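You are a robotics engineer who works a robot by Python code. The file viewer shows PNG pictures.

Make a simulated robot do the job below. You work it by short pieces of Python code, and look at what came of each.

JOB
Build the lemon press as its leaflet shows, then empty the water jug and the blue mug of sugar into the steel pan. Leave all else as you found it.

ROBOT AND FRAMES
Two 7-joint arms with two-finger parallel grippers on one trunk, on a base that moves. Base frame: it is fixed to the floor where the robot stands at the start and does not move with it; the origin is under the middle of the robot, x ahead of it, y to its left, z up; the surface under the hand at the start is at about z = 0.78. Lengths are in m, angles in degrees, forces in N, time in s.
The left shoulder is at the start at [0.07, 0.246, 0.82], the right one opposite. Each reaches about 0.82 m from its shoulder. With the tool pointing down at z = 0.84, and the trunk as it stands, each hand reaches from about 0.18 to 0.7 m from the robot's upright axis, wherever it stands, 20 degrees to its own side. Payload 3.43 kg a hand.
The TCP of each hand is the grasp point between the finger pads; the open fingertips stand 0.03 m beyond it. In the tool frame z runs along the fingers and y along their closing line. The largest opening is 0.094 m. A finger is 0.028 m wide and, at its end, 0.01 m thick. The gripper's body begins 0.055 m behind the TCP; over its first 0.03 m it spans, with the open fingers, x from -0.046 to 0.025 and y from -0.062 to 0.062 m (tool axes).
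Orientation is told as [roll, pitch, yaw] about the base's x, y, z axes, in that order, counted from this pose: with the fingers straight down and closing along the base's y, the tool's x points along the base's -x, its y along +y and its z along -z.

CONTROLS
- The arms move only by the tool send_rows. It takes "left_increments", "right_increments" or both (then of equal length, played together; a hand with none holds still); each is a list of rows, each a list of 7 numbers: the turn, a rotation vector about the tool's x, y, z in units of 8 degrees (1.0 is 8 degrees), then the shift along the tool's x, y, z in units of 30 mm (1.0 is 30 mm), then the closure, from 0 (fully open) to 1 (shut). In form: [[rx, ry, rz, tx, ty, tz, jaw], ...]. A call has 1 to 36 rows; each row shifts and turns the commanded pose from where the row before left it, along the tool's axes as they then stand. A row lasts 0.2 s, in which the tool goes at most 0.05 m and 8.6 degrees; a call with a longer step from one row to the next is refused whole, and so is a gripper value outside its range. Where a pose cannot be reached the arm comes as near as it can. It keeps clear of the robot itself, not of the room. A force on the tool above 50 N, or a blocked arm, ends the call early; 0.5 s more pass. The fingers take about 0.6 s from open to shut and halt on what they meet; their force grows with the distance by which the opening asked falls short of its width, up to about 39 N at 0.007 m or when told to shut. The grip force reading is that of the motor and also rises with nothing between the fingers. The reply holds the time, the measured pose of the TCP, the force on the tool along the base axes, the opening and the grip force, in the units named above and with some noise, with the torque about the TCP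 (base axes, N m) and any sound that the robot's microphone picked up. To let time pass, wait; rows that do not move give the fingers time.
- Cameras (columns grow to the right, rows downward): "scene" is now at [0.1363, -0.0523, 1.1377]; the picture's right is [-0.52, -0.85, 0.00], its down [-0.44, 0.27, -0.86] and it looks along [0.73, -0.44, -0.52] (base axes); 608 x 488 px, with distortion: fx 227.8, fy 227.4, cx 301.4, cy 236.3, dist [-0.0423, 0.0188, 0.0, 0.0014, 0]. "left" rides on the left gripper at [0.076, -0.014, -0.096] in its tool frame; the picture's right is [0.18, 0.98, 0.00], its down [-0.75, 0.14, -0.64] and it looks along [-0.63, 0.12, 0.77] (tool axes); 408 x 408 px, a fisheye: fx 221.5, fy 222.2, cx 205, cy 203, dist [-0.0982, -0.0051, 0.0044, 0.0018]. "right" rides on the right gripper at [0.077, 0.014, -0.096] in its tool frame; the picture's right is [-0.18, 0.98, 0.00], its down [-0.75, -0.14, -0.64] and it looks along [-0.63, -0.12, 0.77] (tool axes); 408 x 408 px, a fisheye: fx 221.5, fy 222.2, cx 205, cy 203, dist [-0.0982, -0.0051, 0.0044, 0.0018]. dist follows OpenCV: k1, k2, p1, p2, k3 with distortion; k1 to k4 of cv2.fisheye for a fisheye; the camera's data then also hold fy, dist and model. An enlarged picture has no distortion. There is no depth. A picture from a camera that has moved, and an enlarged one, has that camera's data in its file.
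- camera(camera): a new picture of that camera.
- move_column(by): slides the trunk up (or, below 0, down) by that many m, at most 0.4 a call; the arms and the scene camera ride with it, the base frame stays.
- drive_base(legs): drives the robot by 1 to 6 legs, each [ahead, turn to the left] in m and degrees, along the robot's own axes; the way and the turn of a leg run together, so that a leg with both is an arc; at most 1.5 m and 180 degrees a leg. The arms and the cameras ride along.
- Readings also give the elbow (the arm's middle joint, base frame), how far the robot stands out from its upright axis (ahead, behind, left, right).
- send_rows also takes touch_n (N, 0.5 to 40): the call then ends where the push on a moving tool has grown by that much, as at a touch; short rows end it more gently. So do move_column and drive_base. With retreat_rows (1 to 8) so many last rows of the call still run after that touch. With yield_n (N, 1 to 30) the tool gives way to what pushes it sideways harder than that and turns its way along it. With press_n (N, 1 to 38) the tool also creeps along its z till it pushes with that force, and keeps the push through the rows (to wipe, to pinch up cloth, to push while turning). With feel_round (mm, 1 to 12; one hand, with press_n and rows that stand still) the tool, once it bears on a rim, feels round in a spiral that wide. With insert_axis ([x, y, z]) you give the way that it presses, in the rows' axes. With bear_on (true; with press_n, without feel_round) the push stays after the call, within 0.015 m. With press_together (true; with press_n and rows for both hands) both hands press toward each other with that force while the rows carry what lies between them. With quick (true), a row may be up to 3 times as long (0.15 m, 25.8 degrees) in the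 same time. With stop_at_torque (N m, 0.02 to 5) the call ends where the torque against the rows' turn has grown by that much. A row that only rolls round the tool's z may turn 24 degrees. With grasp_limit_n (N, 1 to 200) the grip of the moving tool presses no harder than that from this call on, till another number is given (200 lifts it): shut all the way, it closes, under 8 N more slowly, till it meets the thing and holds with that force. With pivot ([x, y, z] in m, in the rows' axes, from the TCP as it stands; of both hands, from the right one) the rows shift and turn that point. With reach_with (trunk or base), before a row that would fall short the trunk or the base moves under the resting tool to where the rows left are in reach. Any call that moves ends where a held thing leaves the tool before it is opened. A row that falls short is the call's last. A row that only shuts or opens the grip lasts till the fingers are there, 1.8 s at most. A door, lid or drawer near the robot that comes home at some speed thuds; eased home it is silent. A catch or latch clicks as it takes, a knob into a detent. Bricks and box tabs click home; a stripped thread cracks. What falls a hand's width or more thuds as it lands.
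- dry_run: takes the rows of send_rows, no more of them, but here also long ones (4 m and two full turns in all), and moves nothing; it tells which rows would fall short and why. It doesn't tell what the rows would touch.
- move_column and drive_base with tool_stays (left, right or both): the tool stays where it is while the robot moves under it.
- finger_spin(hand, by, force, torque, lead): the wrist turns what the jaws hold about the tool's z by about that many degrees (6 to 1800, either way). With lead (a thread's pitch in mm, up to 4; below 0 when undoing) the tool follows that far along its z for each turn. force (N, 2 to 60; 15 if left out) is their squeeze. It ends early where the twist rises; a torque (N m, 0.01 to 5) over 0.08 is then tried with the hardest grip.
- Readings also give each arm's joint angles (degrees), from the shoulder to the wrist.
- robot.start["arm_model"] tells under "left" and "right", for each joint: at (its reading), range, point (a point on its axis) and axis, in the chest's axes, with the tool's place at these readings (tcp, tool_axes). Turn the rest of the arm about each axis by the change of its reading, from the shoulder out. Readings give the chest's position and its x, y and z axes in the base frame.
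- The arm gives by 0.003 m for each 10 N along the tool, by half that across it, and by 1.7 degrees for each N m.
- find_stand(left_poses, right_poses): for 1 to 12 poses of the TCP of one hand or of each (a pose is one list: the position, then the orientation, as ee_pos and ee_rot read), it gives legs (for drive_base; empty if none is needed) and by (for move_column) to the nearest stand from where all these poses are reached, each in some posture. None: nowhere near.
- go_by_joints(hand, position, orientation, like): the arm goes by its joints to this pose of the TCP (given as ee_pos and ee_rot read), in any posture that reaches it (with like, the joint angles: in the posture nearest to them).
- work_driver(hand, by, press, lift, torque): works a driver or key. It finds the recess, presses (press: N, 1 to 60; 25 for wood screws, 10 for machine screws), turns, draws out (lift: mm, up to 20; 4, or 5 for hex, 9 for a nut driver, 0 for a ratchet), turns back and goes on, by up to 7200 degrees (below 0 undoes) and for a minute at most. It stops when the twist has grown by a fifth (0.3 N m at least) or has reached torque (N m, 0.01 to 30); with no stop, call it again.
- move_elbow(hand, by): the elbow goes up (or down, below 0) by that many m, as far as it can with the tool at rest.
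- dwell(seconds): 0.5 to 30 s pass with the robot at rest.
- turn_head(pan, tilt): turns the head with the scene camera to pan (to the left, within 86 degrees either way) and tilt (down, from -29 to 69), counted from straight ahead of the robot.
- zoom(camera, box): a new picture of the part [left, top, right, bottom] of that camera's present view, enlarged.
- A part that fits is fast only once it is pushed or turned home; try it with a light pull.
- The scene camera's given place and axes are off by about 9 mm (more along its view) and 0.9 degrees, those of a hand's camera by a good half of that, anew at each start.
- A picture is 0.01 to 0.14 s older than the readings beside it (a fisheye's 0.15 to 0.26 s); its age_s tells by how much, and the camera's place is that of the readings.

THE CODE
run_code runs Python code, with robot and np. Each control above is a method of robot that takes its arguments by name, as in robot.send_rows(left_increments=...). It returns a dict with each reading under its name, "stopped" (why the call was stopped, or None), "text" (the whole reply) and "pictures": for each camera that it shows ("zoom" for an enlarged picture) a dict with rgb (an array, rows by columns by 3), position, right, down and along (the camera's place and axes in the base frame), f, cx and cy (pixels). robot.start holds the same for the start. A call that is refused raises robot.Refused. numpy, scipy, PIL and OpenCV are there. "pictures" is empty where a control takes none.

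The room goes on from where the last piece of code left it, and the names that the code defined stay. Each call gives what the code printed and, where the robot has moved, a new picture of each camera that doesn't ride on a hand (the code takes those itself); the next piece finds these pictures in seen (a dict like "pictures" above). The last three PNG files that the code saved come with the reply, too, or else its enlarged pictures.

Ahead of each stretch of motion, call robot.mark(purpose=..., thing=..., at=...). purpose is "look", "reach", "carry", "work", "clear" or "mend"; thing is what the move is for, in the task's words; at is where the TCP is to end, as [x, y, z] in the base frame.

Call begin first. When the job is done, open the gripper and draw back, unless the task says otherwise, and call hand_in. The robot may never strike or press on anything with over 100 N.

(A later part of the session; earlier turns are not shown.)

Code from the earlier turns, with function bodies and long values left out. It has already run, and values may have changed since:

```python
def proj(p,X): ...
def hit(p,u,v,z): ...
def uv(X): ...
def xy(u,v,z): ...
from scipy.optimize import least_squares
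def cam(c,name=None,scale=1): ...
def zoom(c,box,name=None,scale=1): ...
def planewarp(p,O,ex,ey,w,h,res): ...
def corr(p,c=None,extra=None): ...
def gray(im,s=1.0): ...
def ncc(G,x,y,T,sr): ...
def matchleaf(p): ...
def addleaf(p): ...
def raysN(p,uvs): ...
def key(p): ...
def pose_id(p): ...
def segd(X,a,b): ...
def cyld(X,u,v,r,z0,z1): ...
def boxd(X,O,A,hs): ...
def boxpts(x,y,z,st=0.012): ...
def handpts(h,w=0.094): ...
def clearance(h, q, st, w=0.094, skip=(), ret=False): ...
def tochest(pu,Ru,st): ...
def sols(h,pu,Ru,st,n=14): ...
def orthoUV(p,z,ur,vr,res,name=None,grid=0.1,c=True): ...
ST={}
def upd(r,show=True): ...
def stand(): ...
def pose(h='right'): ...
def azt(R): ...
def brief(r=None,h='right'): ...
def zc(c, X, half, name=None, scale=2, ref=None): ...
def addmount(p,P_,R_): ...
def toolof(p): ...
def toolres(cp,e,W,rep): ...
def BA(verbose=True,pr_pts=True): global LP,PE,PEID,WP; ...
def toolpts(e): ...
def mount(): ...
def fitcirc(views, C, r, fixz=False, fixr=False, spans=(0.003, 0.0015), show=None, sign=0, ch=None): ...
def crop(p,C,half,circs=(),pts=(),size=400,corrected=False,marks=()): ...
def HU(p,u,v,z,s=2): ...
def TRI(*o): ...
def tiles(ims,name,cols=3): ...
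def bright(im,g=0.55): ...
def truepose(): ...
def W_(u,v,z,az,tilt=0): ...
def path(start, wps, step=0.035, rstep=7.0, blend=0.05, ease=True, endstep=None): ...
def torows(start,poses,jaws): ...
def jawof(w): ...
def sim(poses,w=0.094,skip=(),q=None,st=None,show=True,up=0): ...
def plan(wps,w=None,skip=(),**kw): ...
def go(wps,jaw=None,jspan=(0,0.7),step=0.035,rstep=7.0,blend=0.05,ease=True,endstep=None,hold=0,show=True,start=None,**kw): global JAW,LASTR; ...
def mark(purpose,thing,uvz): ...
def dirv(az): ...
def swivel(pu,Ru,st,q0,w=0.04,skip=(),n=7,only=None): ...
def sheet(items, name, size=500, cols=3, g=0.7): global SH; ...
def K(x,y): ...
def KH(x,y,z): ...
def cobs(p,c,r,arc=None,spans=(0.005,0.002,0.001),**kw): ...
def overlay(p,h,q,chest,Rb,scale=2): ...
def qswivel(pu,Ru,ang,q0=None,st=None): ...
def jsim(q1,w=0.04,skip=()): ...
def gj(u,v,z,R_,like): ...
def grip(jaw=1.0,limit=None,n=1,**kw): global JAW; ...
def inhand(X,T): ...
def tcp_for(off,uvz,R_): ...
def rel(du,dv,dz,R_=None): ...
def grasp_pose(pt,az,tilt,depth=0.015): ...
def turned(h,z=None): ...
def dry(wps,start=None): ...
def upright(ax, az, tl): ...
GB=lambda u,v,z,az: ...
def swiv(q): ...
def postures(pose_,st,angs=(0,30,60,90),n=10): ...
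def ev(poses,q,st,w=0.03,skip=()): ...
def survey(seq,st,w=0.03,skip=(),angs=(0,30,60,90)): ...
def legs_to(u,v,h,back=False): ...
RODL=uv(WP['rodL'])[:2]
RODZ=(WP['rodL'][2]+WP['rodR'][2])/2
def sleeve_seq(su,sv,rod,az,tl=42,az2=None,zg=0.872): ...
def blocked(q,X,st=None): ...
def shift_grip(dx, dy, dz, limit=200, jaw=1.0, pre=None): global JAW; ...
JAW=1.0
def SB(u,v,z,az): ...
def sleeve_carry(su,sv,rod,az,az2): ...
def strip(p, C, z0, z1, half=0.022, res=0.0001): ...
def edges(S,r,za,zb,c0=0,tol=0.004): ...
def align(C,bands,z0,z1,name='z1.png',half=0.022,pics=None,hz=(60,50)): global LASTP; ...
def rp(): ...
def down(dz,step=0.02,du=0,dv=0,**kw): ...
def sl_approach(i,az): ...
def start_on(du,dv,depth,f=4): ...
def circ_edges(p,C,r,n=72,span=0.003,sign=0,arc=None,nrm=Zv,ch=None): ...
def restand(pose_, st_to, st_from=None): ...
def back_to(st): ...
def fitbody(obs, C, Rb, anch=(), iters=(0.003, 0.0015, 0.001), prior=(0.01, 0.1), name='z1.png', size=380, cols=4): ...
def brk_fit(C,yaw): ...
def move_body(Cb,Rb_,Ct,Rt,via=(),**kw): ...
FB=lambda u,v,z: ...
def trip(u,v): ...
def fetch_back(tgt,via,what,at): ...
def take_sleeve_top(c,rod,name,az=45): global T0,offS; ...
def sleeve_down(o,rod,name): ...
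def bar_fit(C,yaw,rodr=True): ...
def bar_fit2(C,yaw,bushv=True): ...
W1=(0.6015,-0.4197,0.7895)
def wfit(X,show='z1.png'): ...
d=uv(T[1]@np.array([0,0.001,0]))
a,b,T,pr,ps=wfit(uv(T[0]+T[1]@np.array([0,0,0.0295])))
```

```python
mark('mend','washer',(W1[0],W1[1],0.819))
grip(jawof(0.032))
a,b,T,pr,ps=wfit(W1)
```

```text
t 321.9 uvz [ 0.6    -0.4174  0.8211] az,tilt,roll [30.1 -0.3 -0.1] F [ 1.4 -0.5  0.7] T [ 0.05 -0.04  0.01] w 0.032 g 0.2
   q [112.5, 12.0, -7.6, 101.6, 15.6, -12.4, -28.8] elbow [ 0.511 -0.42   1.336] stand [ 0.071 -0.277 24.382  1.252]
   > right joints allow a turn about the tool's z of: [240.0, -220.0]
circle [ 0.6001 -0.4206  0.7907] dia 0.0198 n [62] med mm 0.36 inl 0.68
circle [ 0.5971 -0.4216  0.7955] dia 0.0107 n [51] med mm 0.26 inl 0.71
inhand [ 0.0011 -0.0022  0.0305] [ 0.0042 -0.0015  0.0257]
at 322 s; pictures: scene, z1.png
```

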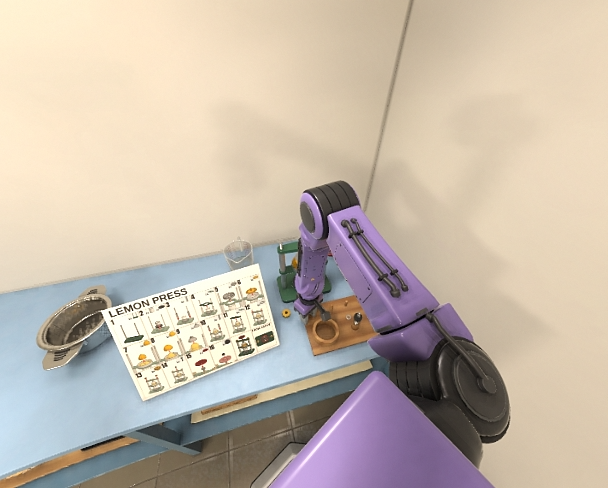

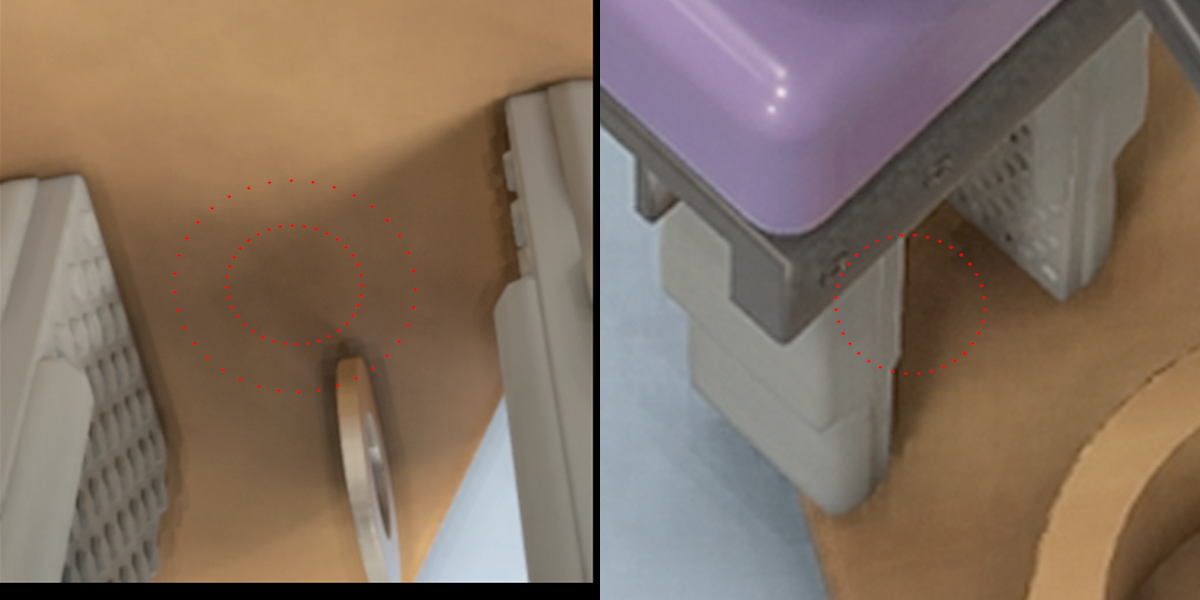

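```python
T=truepose()
p1=zc('right',T[0]+T[1]@np.array([-0.008,0,0.024]),45,'z1.png',2)
p3=zc('scene',xy(0.61,-0.415,0.80),38,'z3.png',2)
pl=cam('left','z2.png',2)
print(ST['time'] if 'time' in ST else [k for k in ST])
```

```text
['stopped', 'clock', 'left_ee_pos', 'left_ee_rot', 'left_force', 'left_wrist_torque', 'left_width', 'left_grip_force', 'left_joint angles', 'left_elbow', 'right_ee_pos', 'right_ee_rot', 'right_force', 'right_wrist_torque', 'right_width', 'right_grip_force', 'right_joint angles', 'right_elbow', 'trunk travel left (down, up)', 'robot x, y, heading', 'stands out', 'chest position', 'chest axes', 'head pan, tilt', "right joints allow a turn about the tool's z of", 'right hand out of reach, approached as far as the arm can', 'left_mean force', 'right_mean force', 'stopped in row 6 (right hand)', 'stopped in row 7 (right hand)', 'stopped in row 9 (right hand)', 'stopped in row 10 (right hand)', 'stopped in row 3 (right hand)', 'stopped in row 8 (right hand)', 'stopped in row 5 (right hand)']
at 322 s; pictures: z1.png, z3.png, z2.png
```

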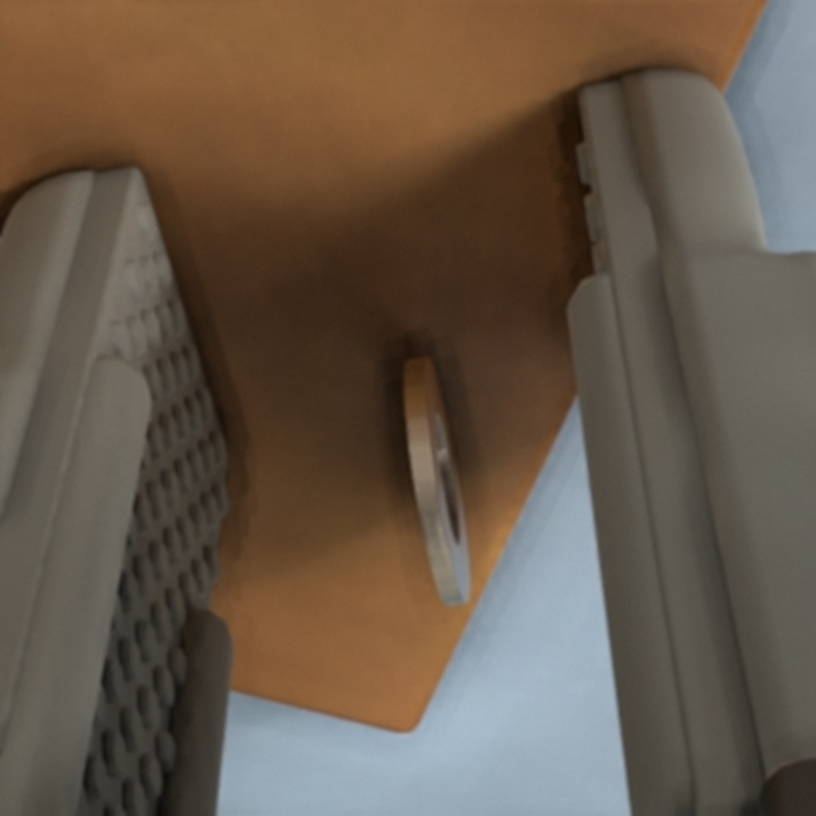

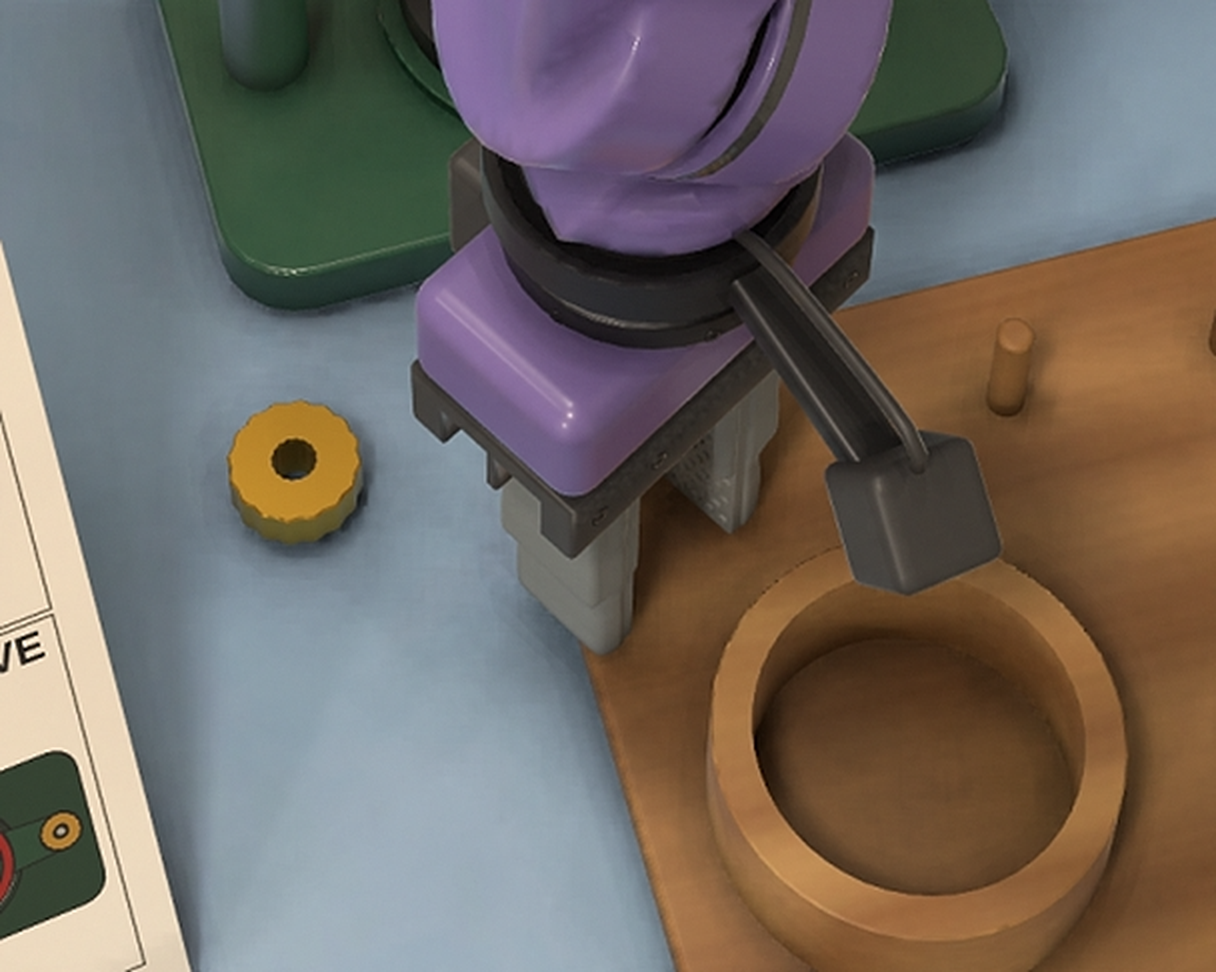

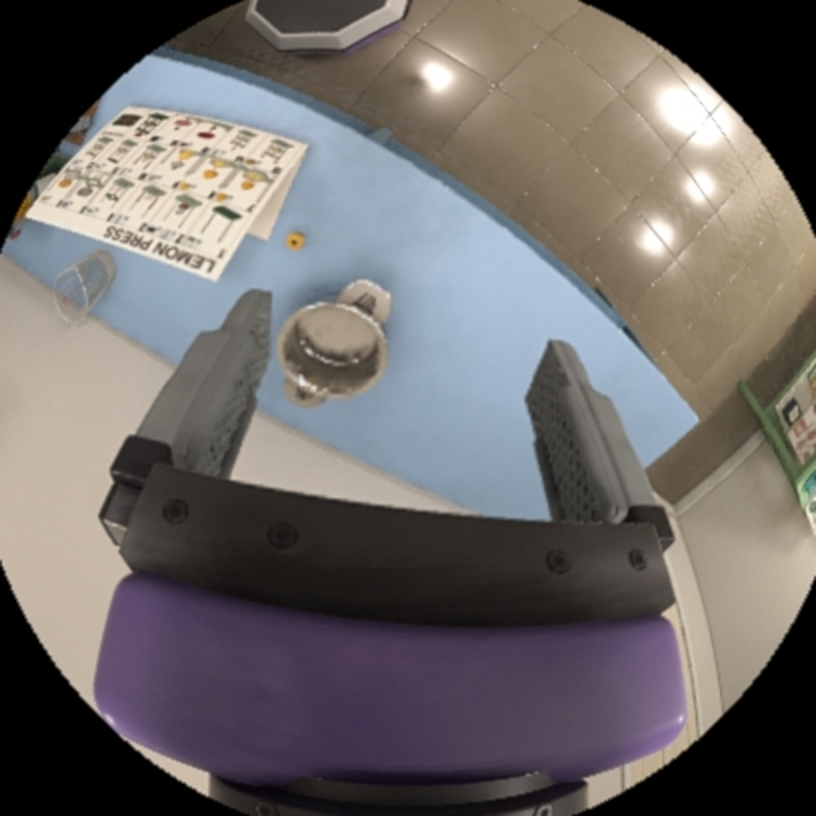

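```python
q_=corr(p1); O=inhand(q_['position'],T)
def tray_(x_,y_): 
    d=raysN(q_,np.array([[x_/2-0.25,y_/2-0.25]]))[0]; return T[1].T@d/np.linalg.norm(d)
print('cam in tool',O)
d1,d2=tray_(418,356),tray_(457,604)
ang=np.arccos(d1@d2); dc=(d1+d2)/np.linalg.norm(d1+d2)
for r_ in (0.0099,0.010): print('centre',O+dc*r_/np.sin(ang/2))
for nm,(x_,y_),yy in (('L near',(137,169),-0.016),('L far',(228,470),-0.016),('R near',(580,88),0.016)):
    d=tray_(x_,y_); 
    print(nm,'by y',(O+d*(yy-O[1])/d[1]).round(4),'by y+1',(O+d*(yy*1.06-O[1])/d[1]).round(4),'by z=.030',(O+d*(0.030-O[2])/d[2]).round(4),'by z=.031',(O+d*(0.031-O[2])/d[2]).round(4))
```

```text
cam in tool [ 0.0759  0.0158 -0.1009]
centre [-0.0116  0.0015  0.0207]
centre [-0.0125  0.0014  0.0219]
L near by y [ 0.0157 -0.016   0.0274] by y+1 [ 0.0139 -0.017   0.0313] by z=.030 [ 0.0145 -0.0166  0.03  ] by z=.031 [ 0.014  -0.0169  0.031 ]
L far by y [-0.0116 -0.016   0.0267] by y+1 [-0.0143 -0.017   0.0306] by z=.030 [-0.0139 -0.0168  0.03  ] by z=.031 [-0.0146 -0.0171  0.031 ]
R near by y [ 0.0657  0.016  -0.0792] by y+1 [0.0188 0.017  0.0212] by z=.030 [0.0147 0.017  0.03  ] by z=.031 [0.0142 0.0171 0.031 ]
at 322 s; pictures: none, as the robot has not moved
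```

```python
s=pose()
w=[(s[0]+s[1]@np.array([-0.012,-0.006,-0.011]),s[1]),(s[0]+s[1]@np.array([-0.012,-0.0195,-0.011]),s[1])]
go(w,step=0.005,blend=0,ease=False,start=s,hold=2)
T=truepose()
p1=zc('right',T[0]+T[1]@np.array([0,0.005,0.04]),50,'z1.png',2)
```

```text
t 323.8 uvz [ 0.6205 -0.4272  0.831 ] az,tilt,roll [30.1 -0.3 -0.1] F [-0.2 -1.1  0.7] T [ 0.03 -0.02  0.  ] w 0.0321 g 0.2
   q [113.5, 13.4, -9.0, 99.0, 15.5, -16.5, -28.4] elbow [ 0.51  -0.428  1.341] stand [ 0.071 -0.277 24.382  1.252]
   > right joints allow a turn about the tool's z of: [240.0, -210.0]
   true [ 0.6209 -0.4295  0.831 ] [30.08 -0.25 -0.04] miss mm [ 0.7 -1.3 -1.1]
at 324 s; pictures: scene, z1.png
```

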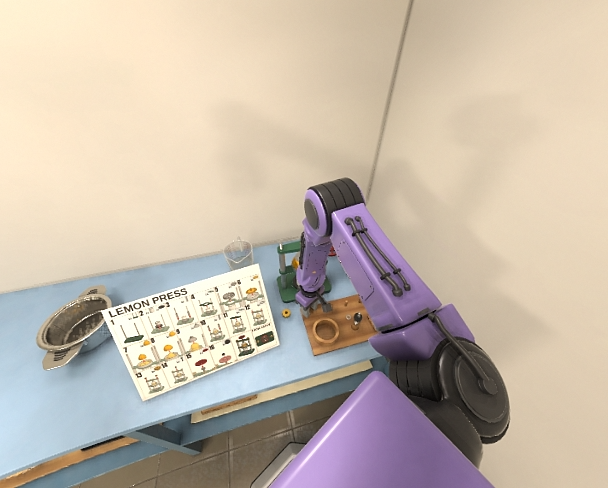

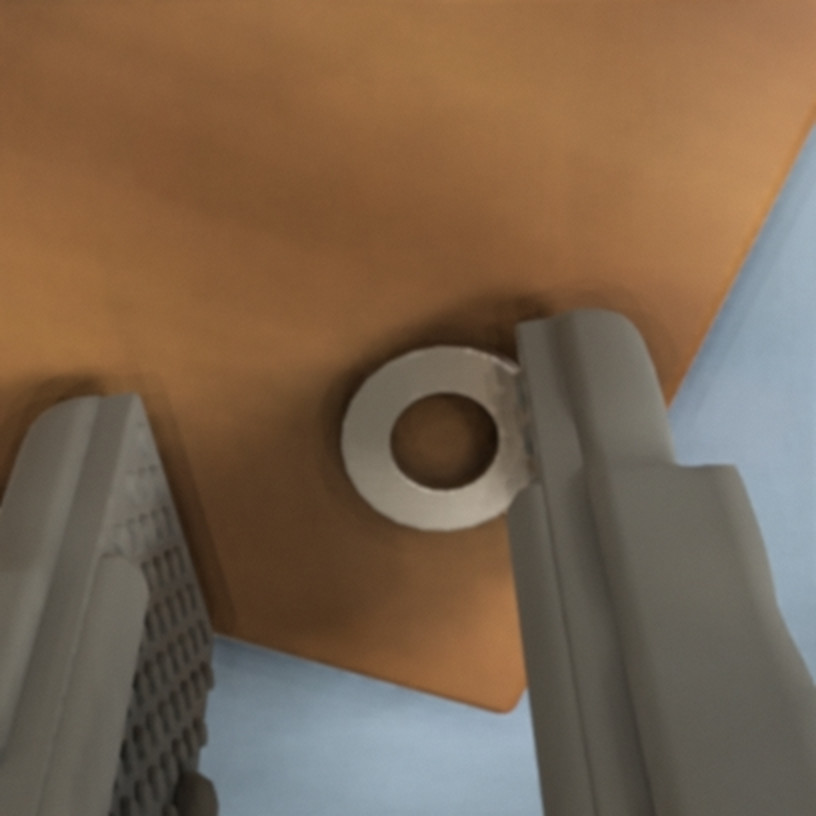

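```python
def wfit(X,show='z1.png',arc=None):
    pr=zc('right',xy(*X),34); ps=zc('scene',xy(*X),38); T=truepose()
    b,r2=fitcirc([pr],X,0.0053,fixr=True,fixz=True,spans=(0.003,0.002,0.001))
    a,r1=fitcirc([(pr,arc)],b,0.00995,fixr=True,spans=(0.002,0.001)); b,r2=fitcirc([pr],a,0.0053,fixr=True,spans=(0.001,0.001))
    print('inhand',inhand(xy(*a),T).round(4),inhand(xy(*b),T).round(4))
    sheet([(pr,X,0.025,[(*a,0.00995),(*b,0.0053)]),(ps,X,0.04,[(*a,0.00995)])],show,size=600,cols=2)
    return a,b,T,pr,ps
X=uv(hit(corr(p1),222,220,uv(T[0])[2]-0.0405)); print(X)
a,b,T,pr,ps=wfit(X,arc=[(170,70)])
```

```text
[ 0.6171 -0.4216  0.7905]
circle [ 0.6173 -0.4216  0.7905] dia 0.0106 n [72] med mm 0.02 inl 1.00
circle [ 0.6175 -0.4215  0.7899] dia 0.0199 n [53] med mm 0.04 inl 0.98
circle [ 0.6171 -0.4217  0.7908] dia 0.0106 n [72] med mm 0.02 inl 1.00
inhand [-0.0012  0.0086  0.0411] [-0.0008  0.0087  0.0402]
at 324 s; pictures: z1.png
```

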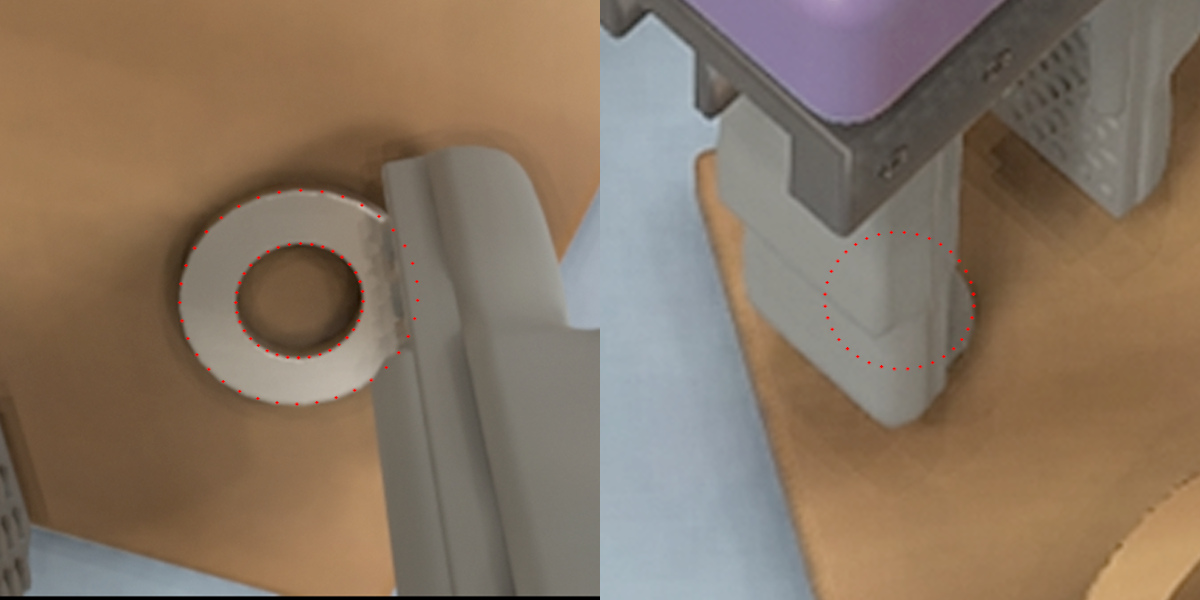

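```python
s=pose()
w=[(s[0]+s[1]@np.array([-0.001,0.0085,0.003]),s[1]),(s[0]+s[1]@np.array([-0.001,0.0085,0.010]),s[1])]
go(w,step=0.006,blend=0,ease=False,start=s,jaw=jawof(0.028),jspan=(0.4,1))
r=robot.send_rows(right_increments=[[0,0,0,0,0,0,JAW]]*4,press_n=3); upd(r); print(r['text'][-400:])
T=truepose()
a,b,T,pr,ps=wfit(uv(T[0]+T[1]@np.array([0,0,0.029])))
```

```text
t 325.1 uvz [ 0.6164 -0.4203  0.8209] az,tilt,roll [30.1 -0.4 -0.1] F [ 0.4 -0.1  0.8] T [ 0.   -0.01 -0.02] w 0.0278 g 0.0
   q [111.6, 12.5, -8.0, 98.1, 15.8, -15.6, -27.8] elbow [ 0.513 -0.422  1.329] stand [ 0.071 -0.277 24.382  1.252]
   > right joints allow a turn about the tool's z of: [240.0, -220.0]
   true [ 0.6188 -0.4212  0.8215] [30.03 -0.26 -0.11] miss mm [ 1.8 -1.8  0.5]
t 326.1 uvz [ 0.6157 -0.4208  0.8195] az,tilt,roll [30.1 -0.3 -0.1] F [-1.2 -0.6  4. ] T [ 0.06 -0.02  0.  ] w 0.0278 g 0.1
   q [111.4, 12.6, -8.0, 97.9, 15.7, -15.5, -27.9] elbow [ 0.513 -0.421  1.328] stand [ 0.07  -0.279 24.382  1.253]
   > right joints allow a turn about the tool's z of: [240.0, -220.0]
.9]
right_elbow: [0.328, -0.5766, 1.3276]
right joints allow a turn about the tool's z of: [240.0, -220.0]
trunk travel left (down, up): [-0.833, 0.007]
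robot x, y, heading: [-0.0362, -0.2843, 3.7]
stands out: [0.588, 0.272, 0.446, 0.412]
chest position: [-0.0348, -0.2852, 1.2528]
chest axes: [[0.9983, 0.059, 0.0004], [-0.059, 0.9983, -0.0003], [-0.0004, 0.0003, 1.0]]
head pan, tilt: [-39.9, 41.9]
circle [ 0.615  -0.4216  0.7913] dia 0.0106 n [72] med mm 0.04 inl 1.00
circle [ 0.6156 -0.4213  0.7901] dia 0.0199 n [72] med mm 0.02 inl 1.00
circle [ 0.6155 -0.4214  0.7903] dia 0.0106 n [72] med mm 0.01 inl 1.00
inhand [0.0001 0.0013 0.0302] [0.0002 0.0013 0.03  ]
at 326 s; pictures: scene, z1.png
```

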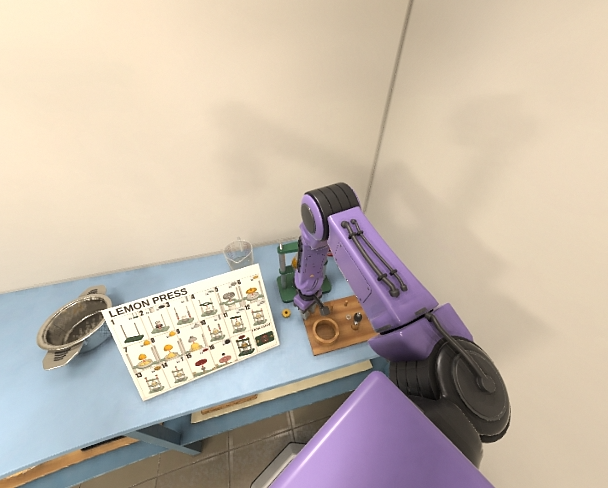

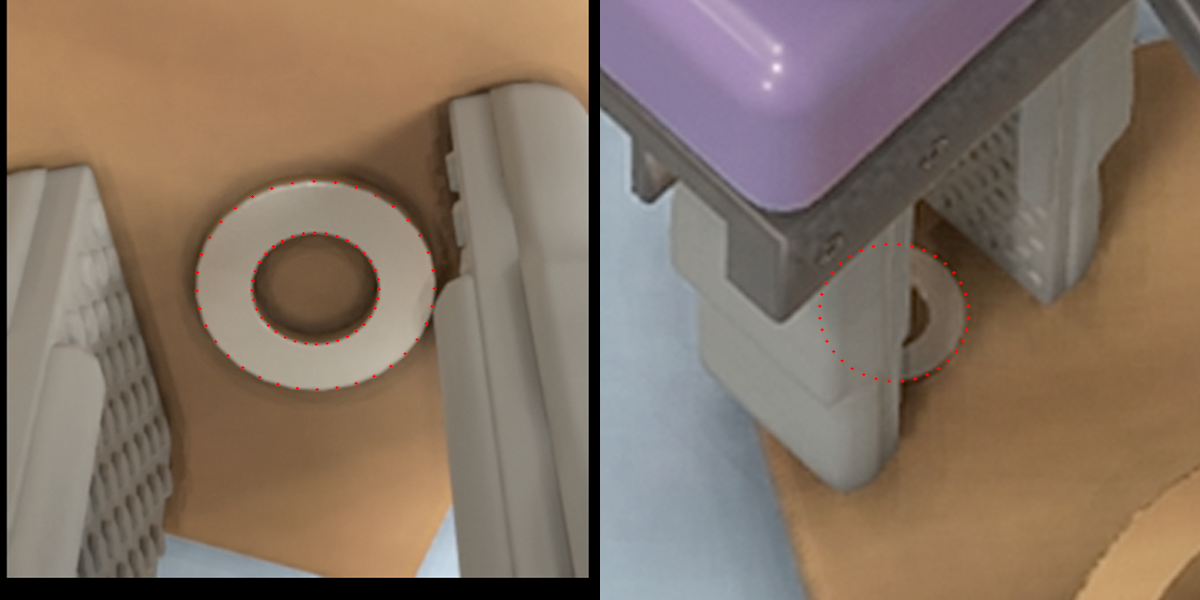

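```python
r=robot.send_rows(right_increments=[[0,0,0,0,0.001/0.03,0,JAW],[0,0,0,0,0,0,1.0]],press_n=1,grasp_limit_n=3); JAW=1.0; upd(r)
T=truepose()
a,b,T,pr,ps=wfit(uv(T[0]+T[1]@np.array([0,0,0.030])))
```

```text
t 327.9 uvz [ 0.6167 -0.4201  0.8199] az,tilt,roll [30.  -0.2 -0. ] F [ 0.  -0.1  0.6] T [ 0.   -0.01  0.01] w 0.0183 g 4.6
   q [111.6, 12.6, -7.9, 98.2, 15.7, -15.4, -27.9] elbow [ 0.51  -0.422  1.327] stand [ 0.07  -0.276 24.382  1.252]
   > right joints allow a turn about the tool's z of: [240.0, -220.0]
circle [ 0.6165 -0.4218  0.7894] dia 0.0106 n [72] med mm 0.02 inl 1.00
circle [ 0.6164 -0.4219  0.7896] dia 0.0199 n [53] med mm 0.04 inl 0.87
circle [ 0.6165 -0.4218  0.7895] dia 0.0106 n [72] med mm 0.02 inl 1.00
inhand [0.0005 0.0001 0.0298] [0.0004 0.0001 0.0299]
at 328 s; pictures: scene, z1.png
```

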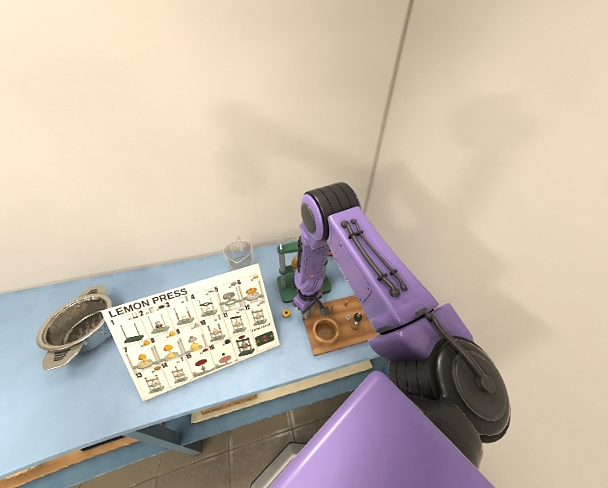

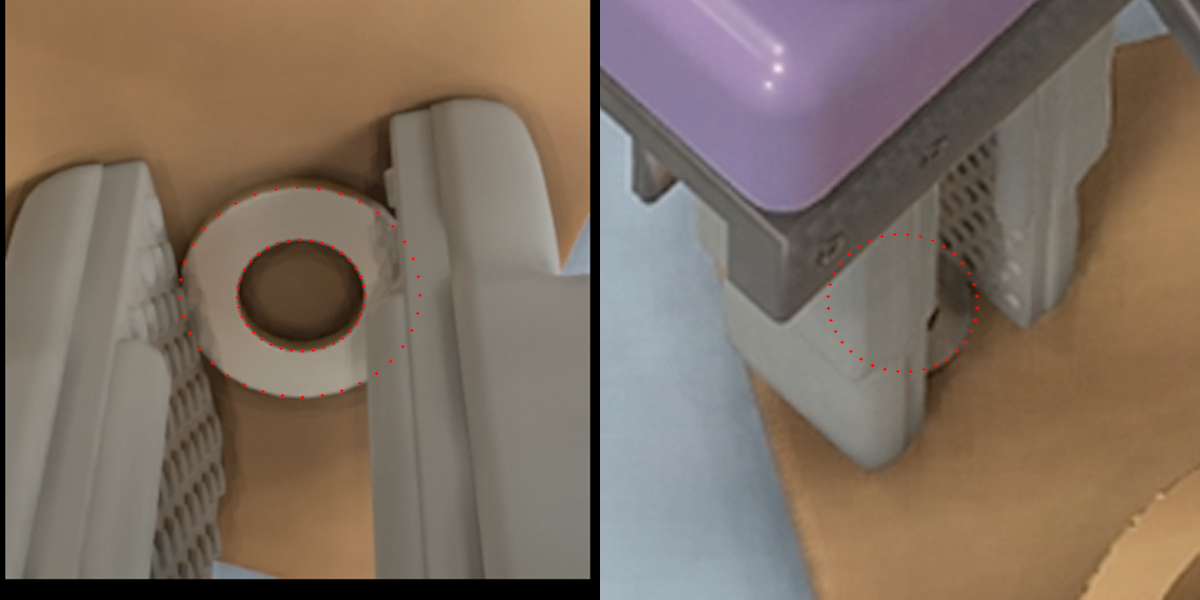

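```python
mark('carry','washer',(*RODL,1.053))
s=pose()
go([(s[0]+[0,0,0.02],s[1])],step=0.012,start=s)
T=truepose()
a,b,T,pr,ps=wfit(uv(T[0]+T[1]@np.array([0,0,0.030])),arc=[(170,260),(350,60)])
```

```text
t 329.1 uvz [ 0.6152 -0.419   0.8389] az,tilt,roll [30.1 -0.1  0. ] F [0.2 0.2 0.2] T [-0.02 -0.02  0.02] w 0.0183 g 4.6
   q [115.2, 12.0, -8.8, 100.8, 15.7, -16.5, -27.3] elbow [ 0.506 -0.42   1.349] stand [ 0.07  -0.276 24.388  1.252]
   > right joints allow a turn about the tool's z of: [230.0, -220.0]
   true [ 0.6165 -0.4209  0.8401] [30.06 -0.11  0.  ] miss mm [-0.2 -0.8  0.2]
circle [ 0.6161 -0.421   0.8101] dia 0.0106 n [72] med mm 0.05 inl 0.92
circle [ 0.6137 -0.4217  0.8137] dia 0.0199 n [33] med mm 0.09 inl 0.79
circle [ 0.6161 -0.4209  0.81  ] dia 0.0106 n [72] med mm 0.05 inl 0.92
inhand [0.0028 0.0007 0.0263] [0.0003 0.0002 0.0301]
at 329 s; pictures: scene, z1.png
```

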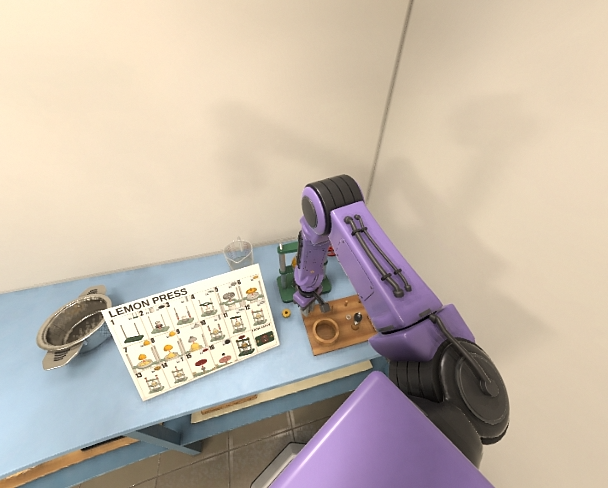

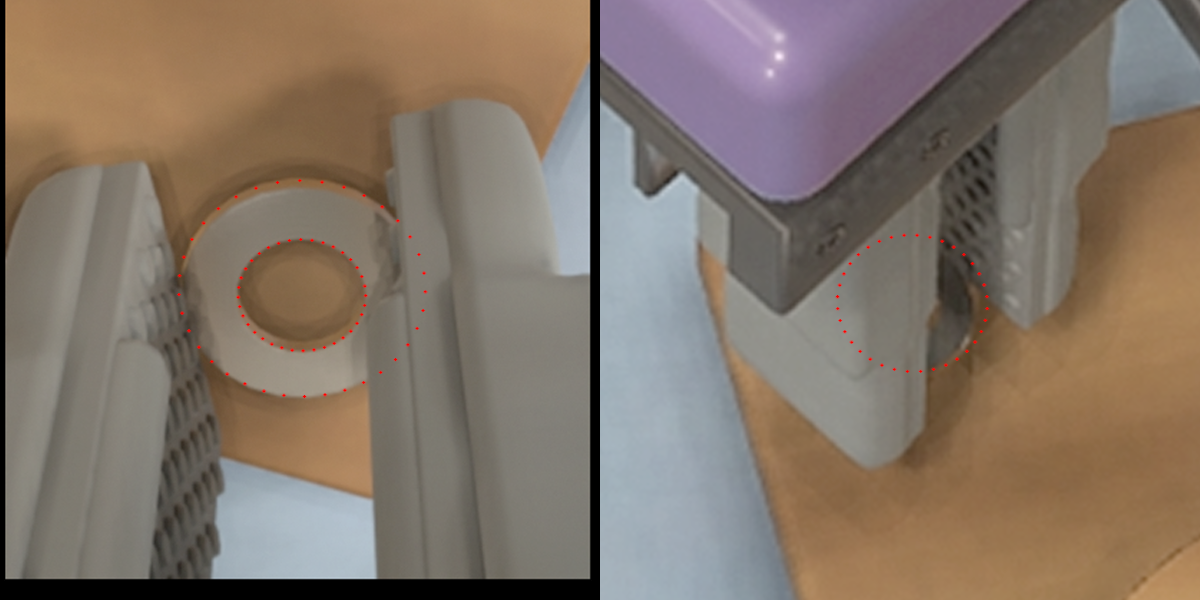

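```python
s=pose()
w=[W_(0.617,-0.42,0.97,30),W_(0.66,-0.395,1.105,30),W_(*RODL,1.104,30)]
go(w,step=0.035,blend=0.05,endstep=0.005,hold=1)
def rodfit(ROD,z=None,show='z1.png',ztool=0.030,rr=0.0053,fit=True):
    z=z or RODZ
    T=truepose(); H=T[0]+T[1]@np.array([0,0,ztool])
    pr=zc('right',(H+xy(*ROD,z))/2,34); ps=zc('scene',xy(*ROD,z+0.01),38)
    b,_=fitcirc([pr],uv(H),rr,fixr=True,fixz=True,spans=(0.0012,0.0007))
    a=np.array([*ROD,z])
    if fit: a,_=fitcirc([pr],a,0.00375,fixr=True,fixz=True,spans=(0.0015,0.0008))
    print('hole inhand',inhand(xy(*b),T).round(4),'rod-hole mm',((a-b)*1e3).round(1))
    sheet([(pr,(a+b)/2,0.018,[(*a,0.00375),(*b,rr)]),(ps,(*ROD,z+0.01),0.035,[(*ROD,z,0.00375),(*b,0.01)])],show,size=700,cols=2)
    return a,b,T,pr,ps
a,b,T,pr,ps=rodfit(RODL)
```

```text
t 332.8 uvz [ 0.7496 -0.3607  1.1054] az,tilt,roll [29.9  0.1  0.1] F [ 0.4 -0.2 -0.6] T [ 0.02 -0.   -0.03] w 0.0183 g 4.5
   q [135.9, 4.4, -13.2, 76.7, 26.3, -70.0, -2.4] elbow [ 0.45  -0.408  1.439] stand [ 0.07  -0.276 24.382  1.252]
   > right joints allow a turn about the tool's z of: [190.0, -210.0]
   true [ 0.7504 -0.3612  1.1055] [30.02 -0.05 -0.06] miss mm [-0.2  1.2  1.5]
circle [ 0.75   -0.3614  1.0755] dia 0.0106 n [56] med mm 0.08 inl 0.95
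circle [ 0.7515 -0.3624  1.0435] dia 0.0075 n [29] med mm 0.19 inl 0.93
hole inhand [0.0004 0.0001 0.03  ] rod-hole mm [  1.6  -1.  -32. ]
at 333 s; pictures: scene, z1.png
```

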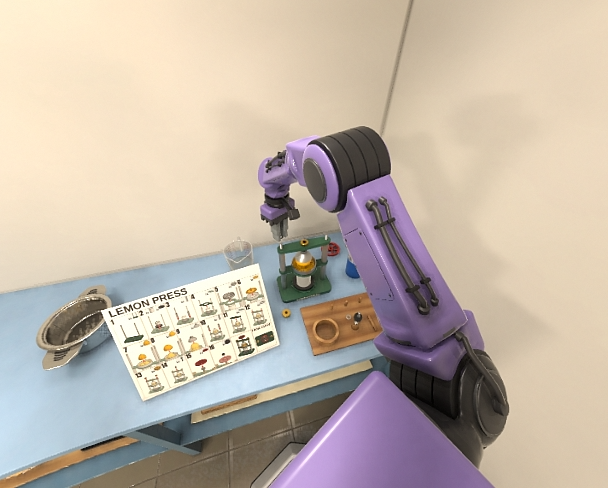

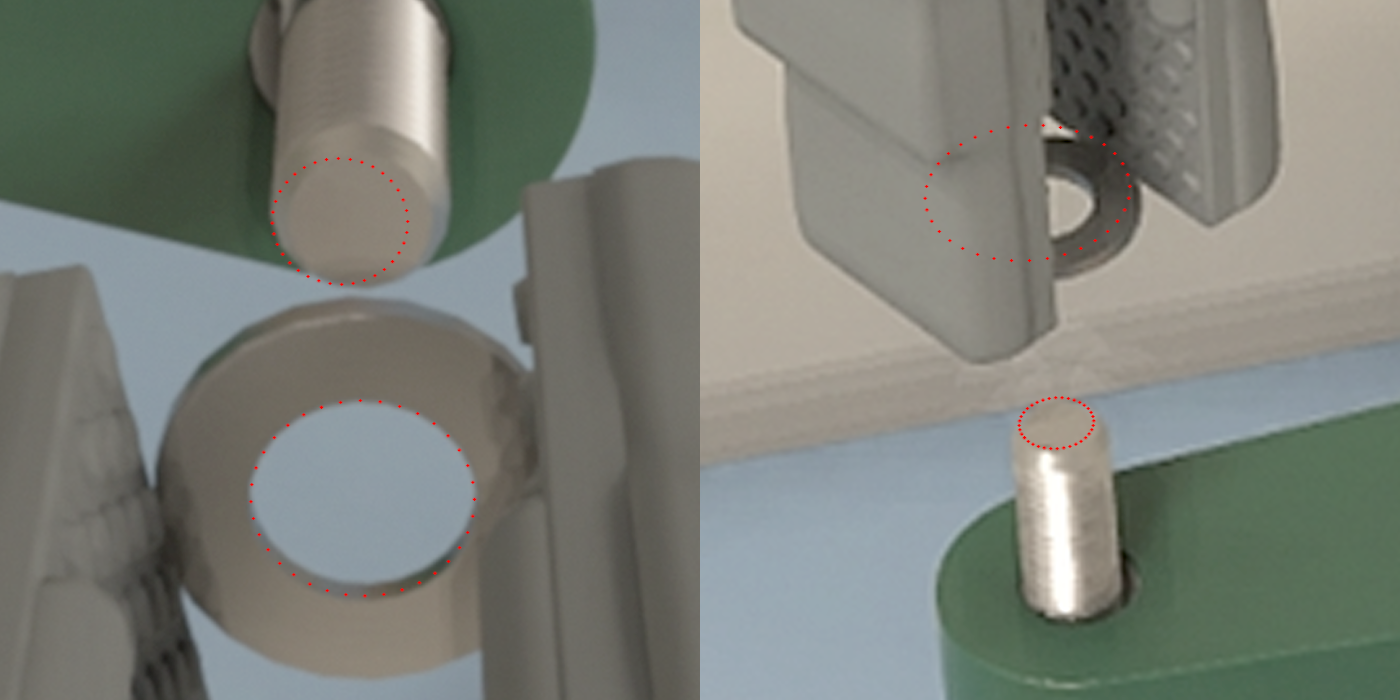

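```python
def reloff(hole,rodH,rodS,holeS):
    # hole: uvz as the hand camera sees it; rodH: click in hand picture; rodS,holeS: clicks in the scene picture
    qs=corr(rodS[0]); obs=np.array(rodS[1:])-np.array(holeS[1:])
    def X(z): return hit(corr(rodH[0]),rodH[1],rodH[2],z)
    f=lambda z:(proj(qs,X(z[0]))-proj(qs,xy(*hole)))-obs
    s=least_squares(f,[hole[2]-0.02],x_scale=0.001); d=uv(X(s.x[0]))-hole
    print('rel mm',(d*1e3).round(1),'resid px',s.fun.round(1)); return d
print(KH(359,222,RODZ)-b)
d=reloff(b,K(359,222),K(1059.5,423),K(1038.5,201))
```

```text
[ 0.0012 -0.     -0.032 ]
rel mm [  0.5  -0.2 -30.4] resid px [-0.2 -0.1]
at 333 s; pictures: none, as the robot has not moved
```

```python
down(0.026,step=0.012,du=d[0],dv=d[1],endstep=0.003,hold=1)
a,b,T,pr,ps=rodfit(RODL,fit=False)
```

```text
t 334.2 uvz [ 0.7496 -0.3616  1.0777] az,tilt,roll [30.   0.1  0.1] F [ 0.3 -0.1  0.1] T [-0.01  0.01  0.  ] w 0.0183 g 4.6
   q [133.0, 4.8, -12.9, 76.7, 25.5, -66.4, -3.9] elbow [ 0.458 -0.407  1.429] stand [ 0.07  -0.276 24.382  1.252]
   > right joints allow a turn about the tool's z of: [190.0, -210.0]
   true [ 0.7516 -0.363   1.0779] [30.04 -0.02 -0.07] miss mm [ 1.5 -2.  -1.5]
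circle [ 0.7512 -0.3631  1.0479] dia 0.0106 n [50] med mm 0.07 inl 0.98
hole inhand [0.0004 0.0001 0.03  ] rod-hole mm [-0.6  0.7 -4.4]
at 334 s; pictures: scene, z1.png
```

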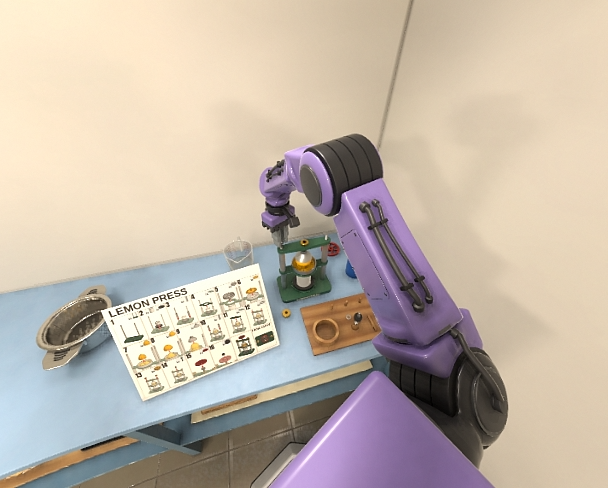

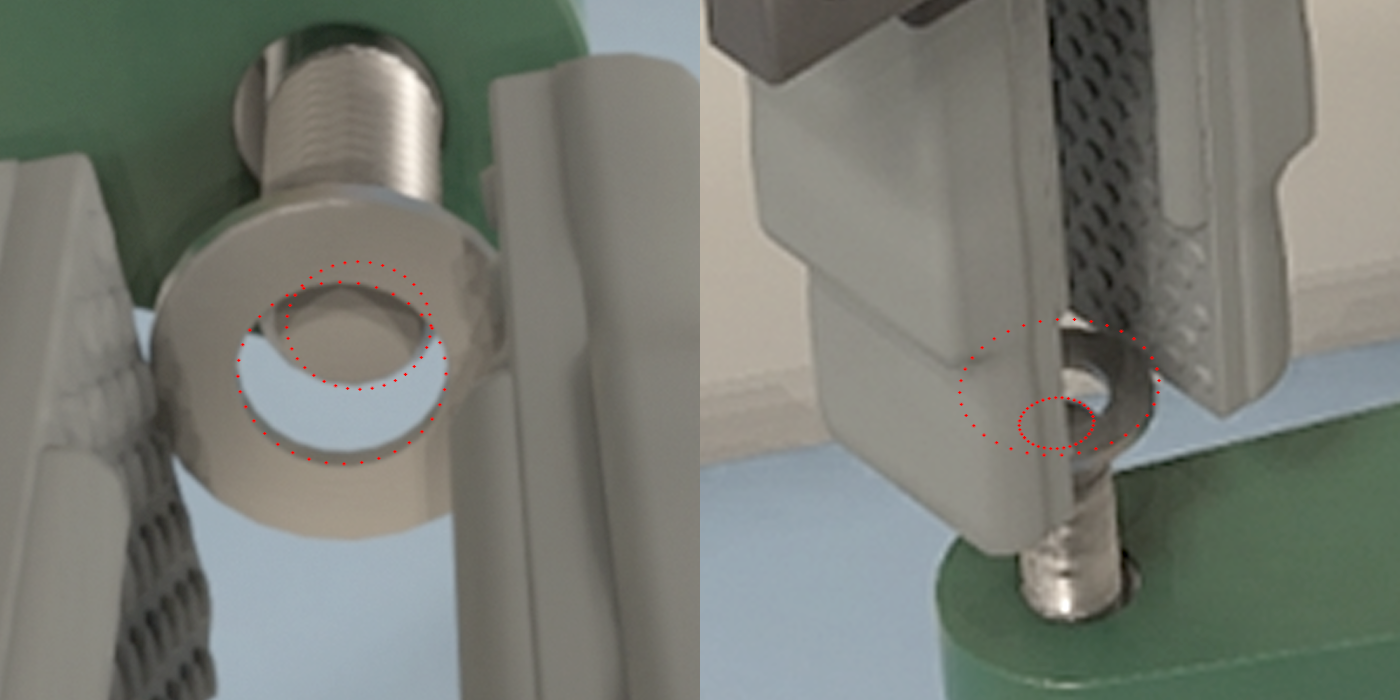

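```python
print(KH(349,318,RODZ)-b)
d=reloff(b,K(349,318),K(1059.5,423),K(1055.5,393))
assert np.linalg.norm(d[:2])<0.0015
s=pose()
go([(s[0]+xy(d[0],d[1],-0.001),s[1]),(s[0]+xy(d[0],d[1],-0.0085),s[1])],step=0.002,ease=False,blend=0,start=s,hold=1)
a,b,T,pr,ps=rodfit(RODL,fit=False)
```

```text
[-0.0009  0.0001 -0.0044]
rel mm [-1.7 -0.2 -2.9] resid px [0.6 0.4]
Traceback (most recent call last):
  File "code162", line 4, in <module>
    assert np.linalg.norm(d[:2])<0.0015
           ^^^^^^^^^^^^^^^^^^^^^^^^^^^^
AssertionError
at 334 s; pictures: none, as the robot has not moved
```

```python
s=pose(); d=np.array([-0.0015,-0.00015])
go([(s[0]+xy(d[0],d[1],-0.0003),s[1]),(s[0]+xy(d[0],d[1],-0.0006),s[1]),(s[0]+xy(d[0],d[1],-0.0032),s[1])],step=0.0012,ease=False,blend=0,start=s,hold=1)
a,b,T,pr,ps=rodfit(RODL,fit=False)
```

```text
t 335.3 uvz [ 0.7473 -0.3603  1.0748] az,tilt,roll [30.   0.1  0.1] F [ 1.  -0.1 -0.2] T [ 0.03 -0.03  0.01] w 0.0183 g 4.6
   q [133.0, 4.7, -12.8, 77.4, 25.3, -65.6, -4.2] elbow [ 0.458 -0.407  1.429] stand [ 0.07  -0.276 24.382  1.252]
   > right joints allow a turn about the tool's z of: [190.0, -210.0]
   true [ 0.7494 -0.3615  1.0747] [29.99 -0.03  0.01] miss mm [1.3 0.2 0.2]
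circle [ 0.749  -0.3616  1.0447] dia 0.0106 n [57] med mm 0.04 inl 0.93
hole inhand [0.0004 0.0001 0.03  ] rod-hole mm [ 1.7 -0.8 -1.1]
at 335 s; pictures: scene, z1.png
```

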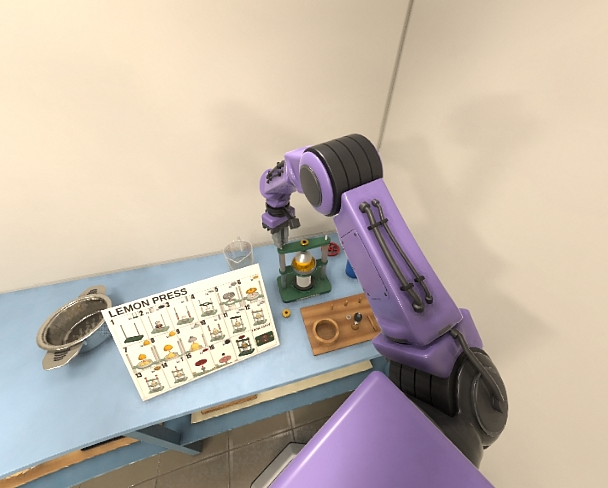

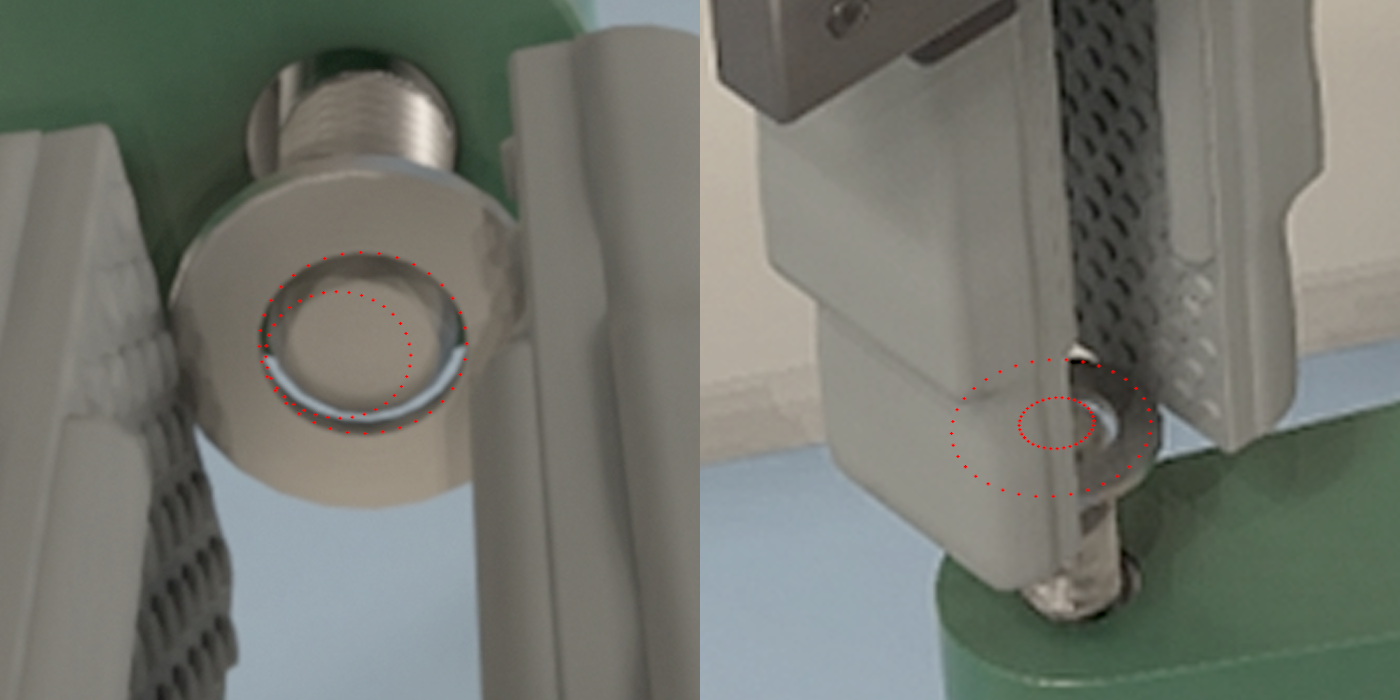

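```python
down(0.0175,step=0.004,ease=False)
mark('clear','washer',(*RODL,1.10))
grip(jawof(0.030))
a,b,T,pr,ps=rodfit(RODL,fit=False)
```

```text
t 336.8 uvz [ 0.7482 -0.3602  1.0576] az,tilt,roll [29.9  0.2  0. ] F [ 0.6 -0.1  0.7] T [-0.04 -0.05  0.01] w 0.0183 g 4.4
   q [131.2, 4.8, -12.6, 77.6, 24.8, -63.1, -5.0] elbow [ 0.466 -0.404  1.418] stand [ 0.07  -0.276 24.382  1.252]
   > right joints allow a turn about the tool's z of: [190.0, -210.0]
   true [ 0.7493 -0.3618  1.0571] [29.97  0.15 -0.11] miss mm [ 2.  -1.4 -0.2]
t 337.4 uvz [ 0.7474 -0.3603  1.0575] az,tilt,roll [29.9  0.2  0. ] F [-0.3  0.7  0. ] T [-0.05 -0.01 -0.02] w 0.0304 g 0.0
   q [131.3, 4.7, -12.6, 77.8, 24.8, -62.9, -5.1] elbow [ 0.462 -0.403  1.421] stand [ 0.07  -0.276 24.382  1.252]
   > right joints allow a turn about the tool's z of: [190.0, -210.0]
circle [ 0.7491 -0.3615  1.0269] dia 0.0106 n [48] med mm 0.21 inl 0.79
hole inhand [ 0.0005 -0.0005  0.03  ] rod-hole mm [ 1.5 -0.9 16.6]
at 337 s; pictures: scene, z1.png
```

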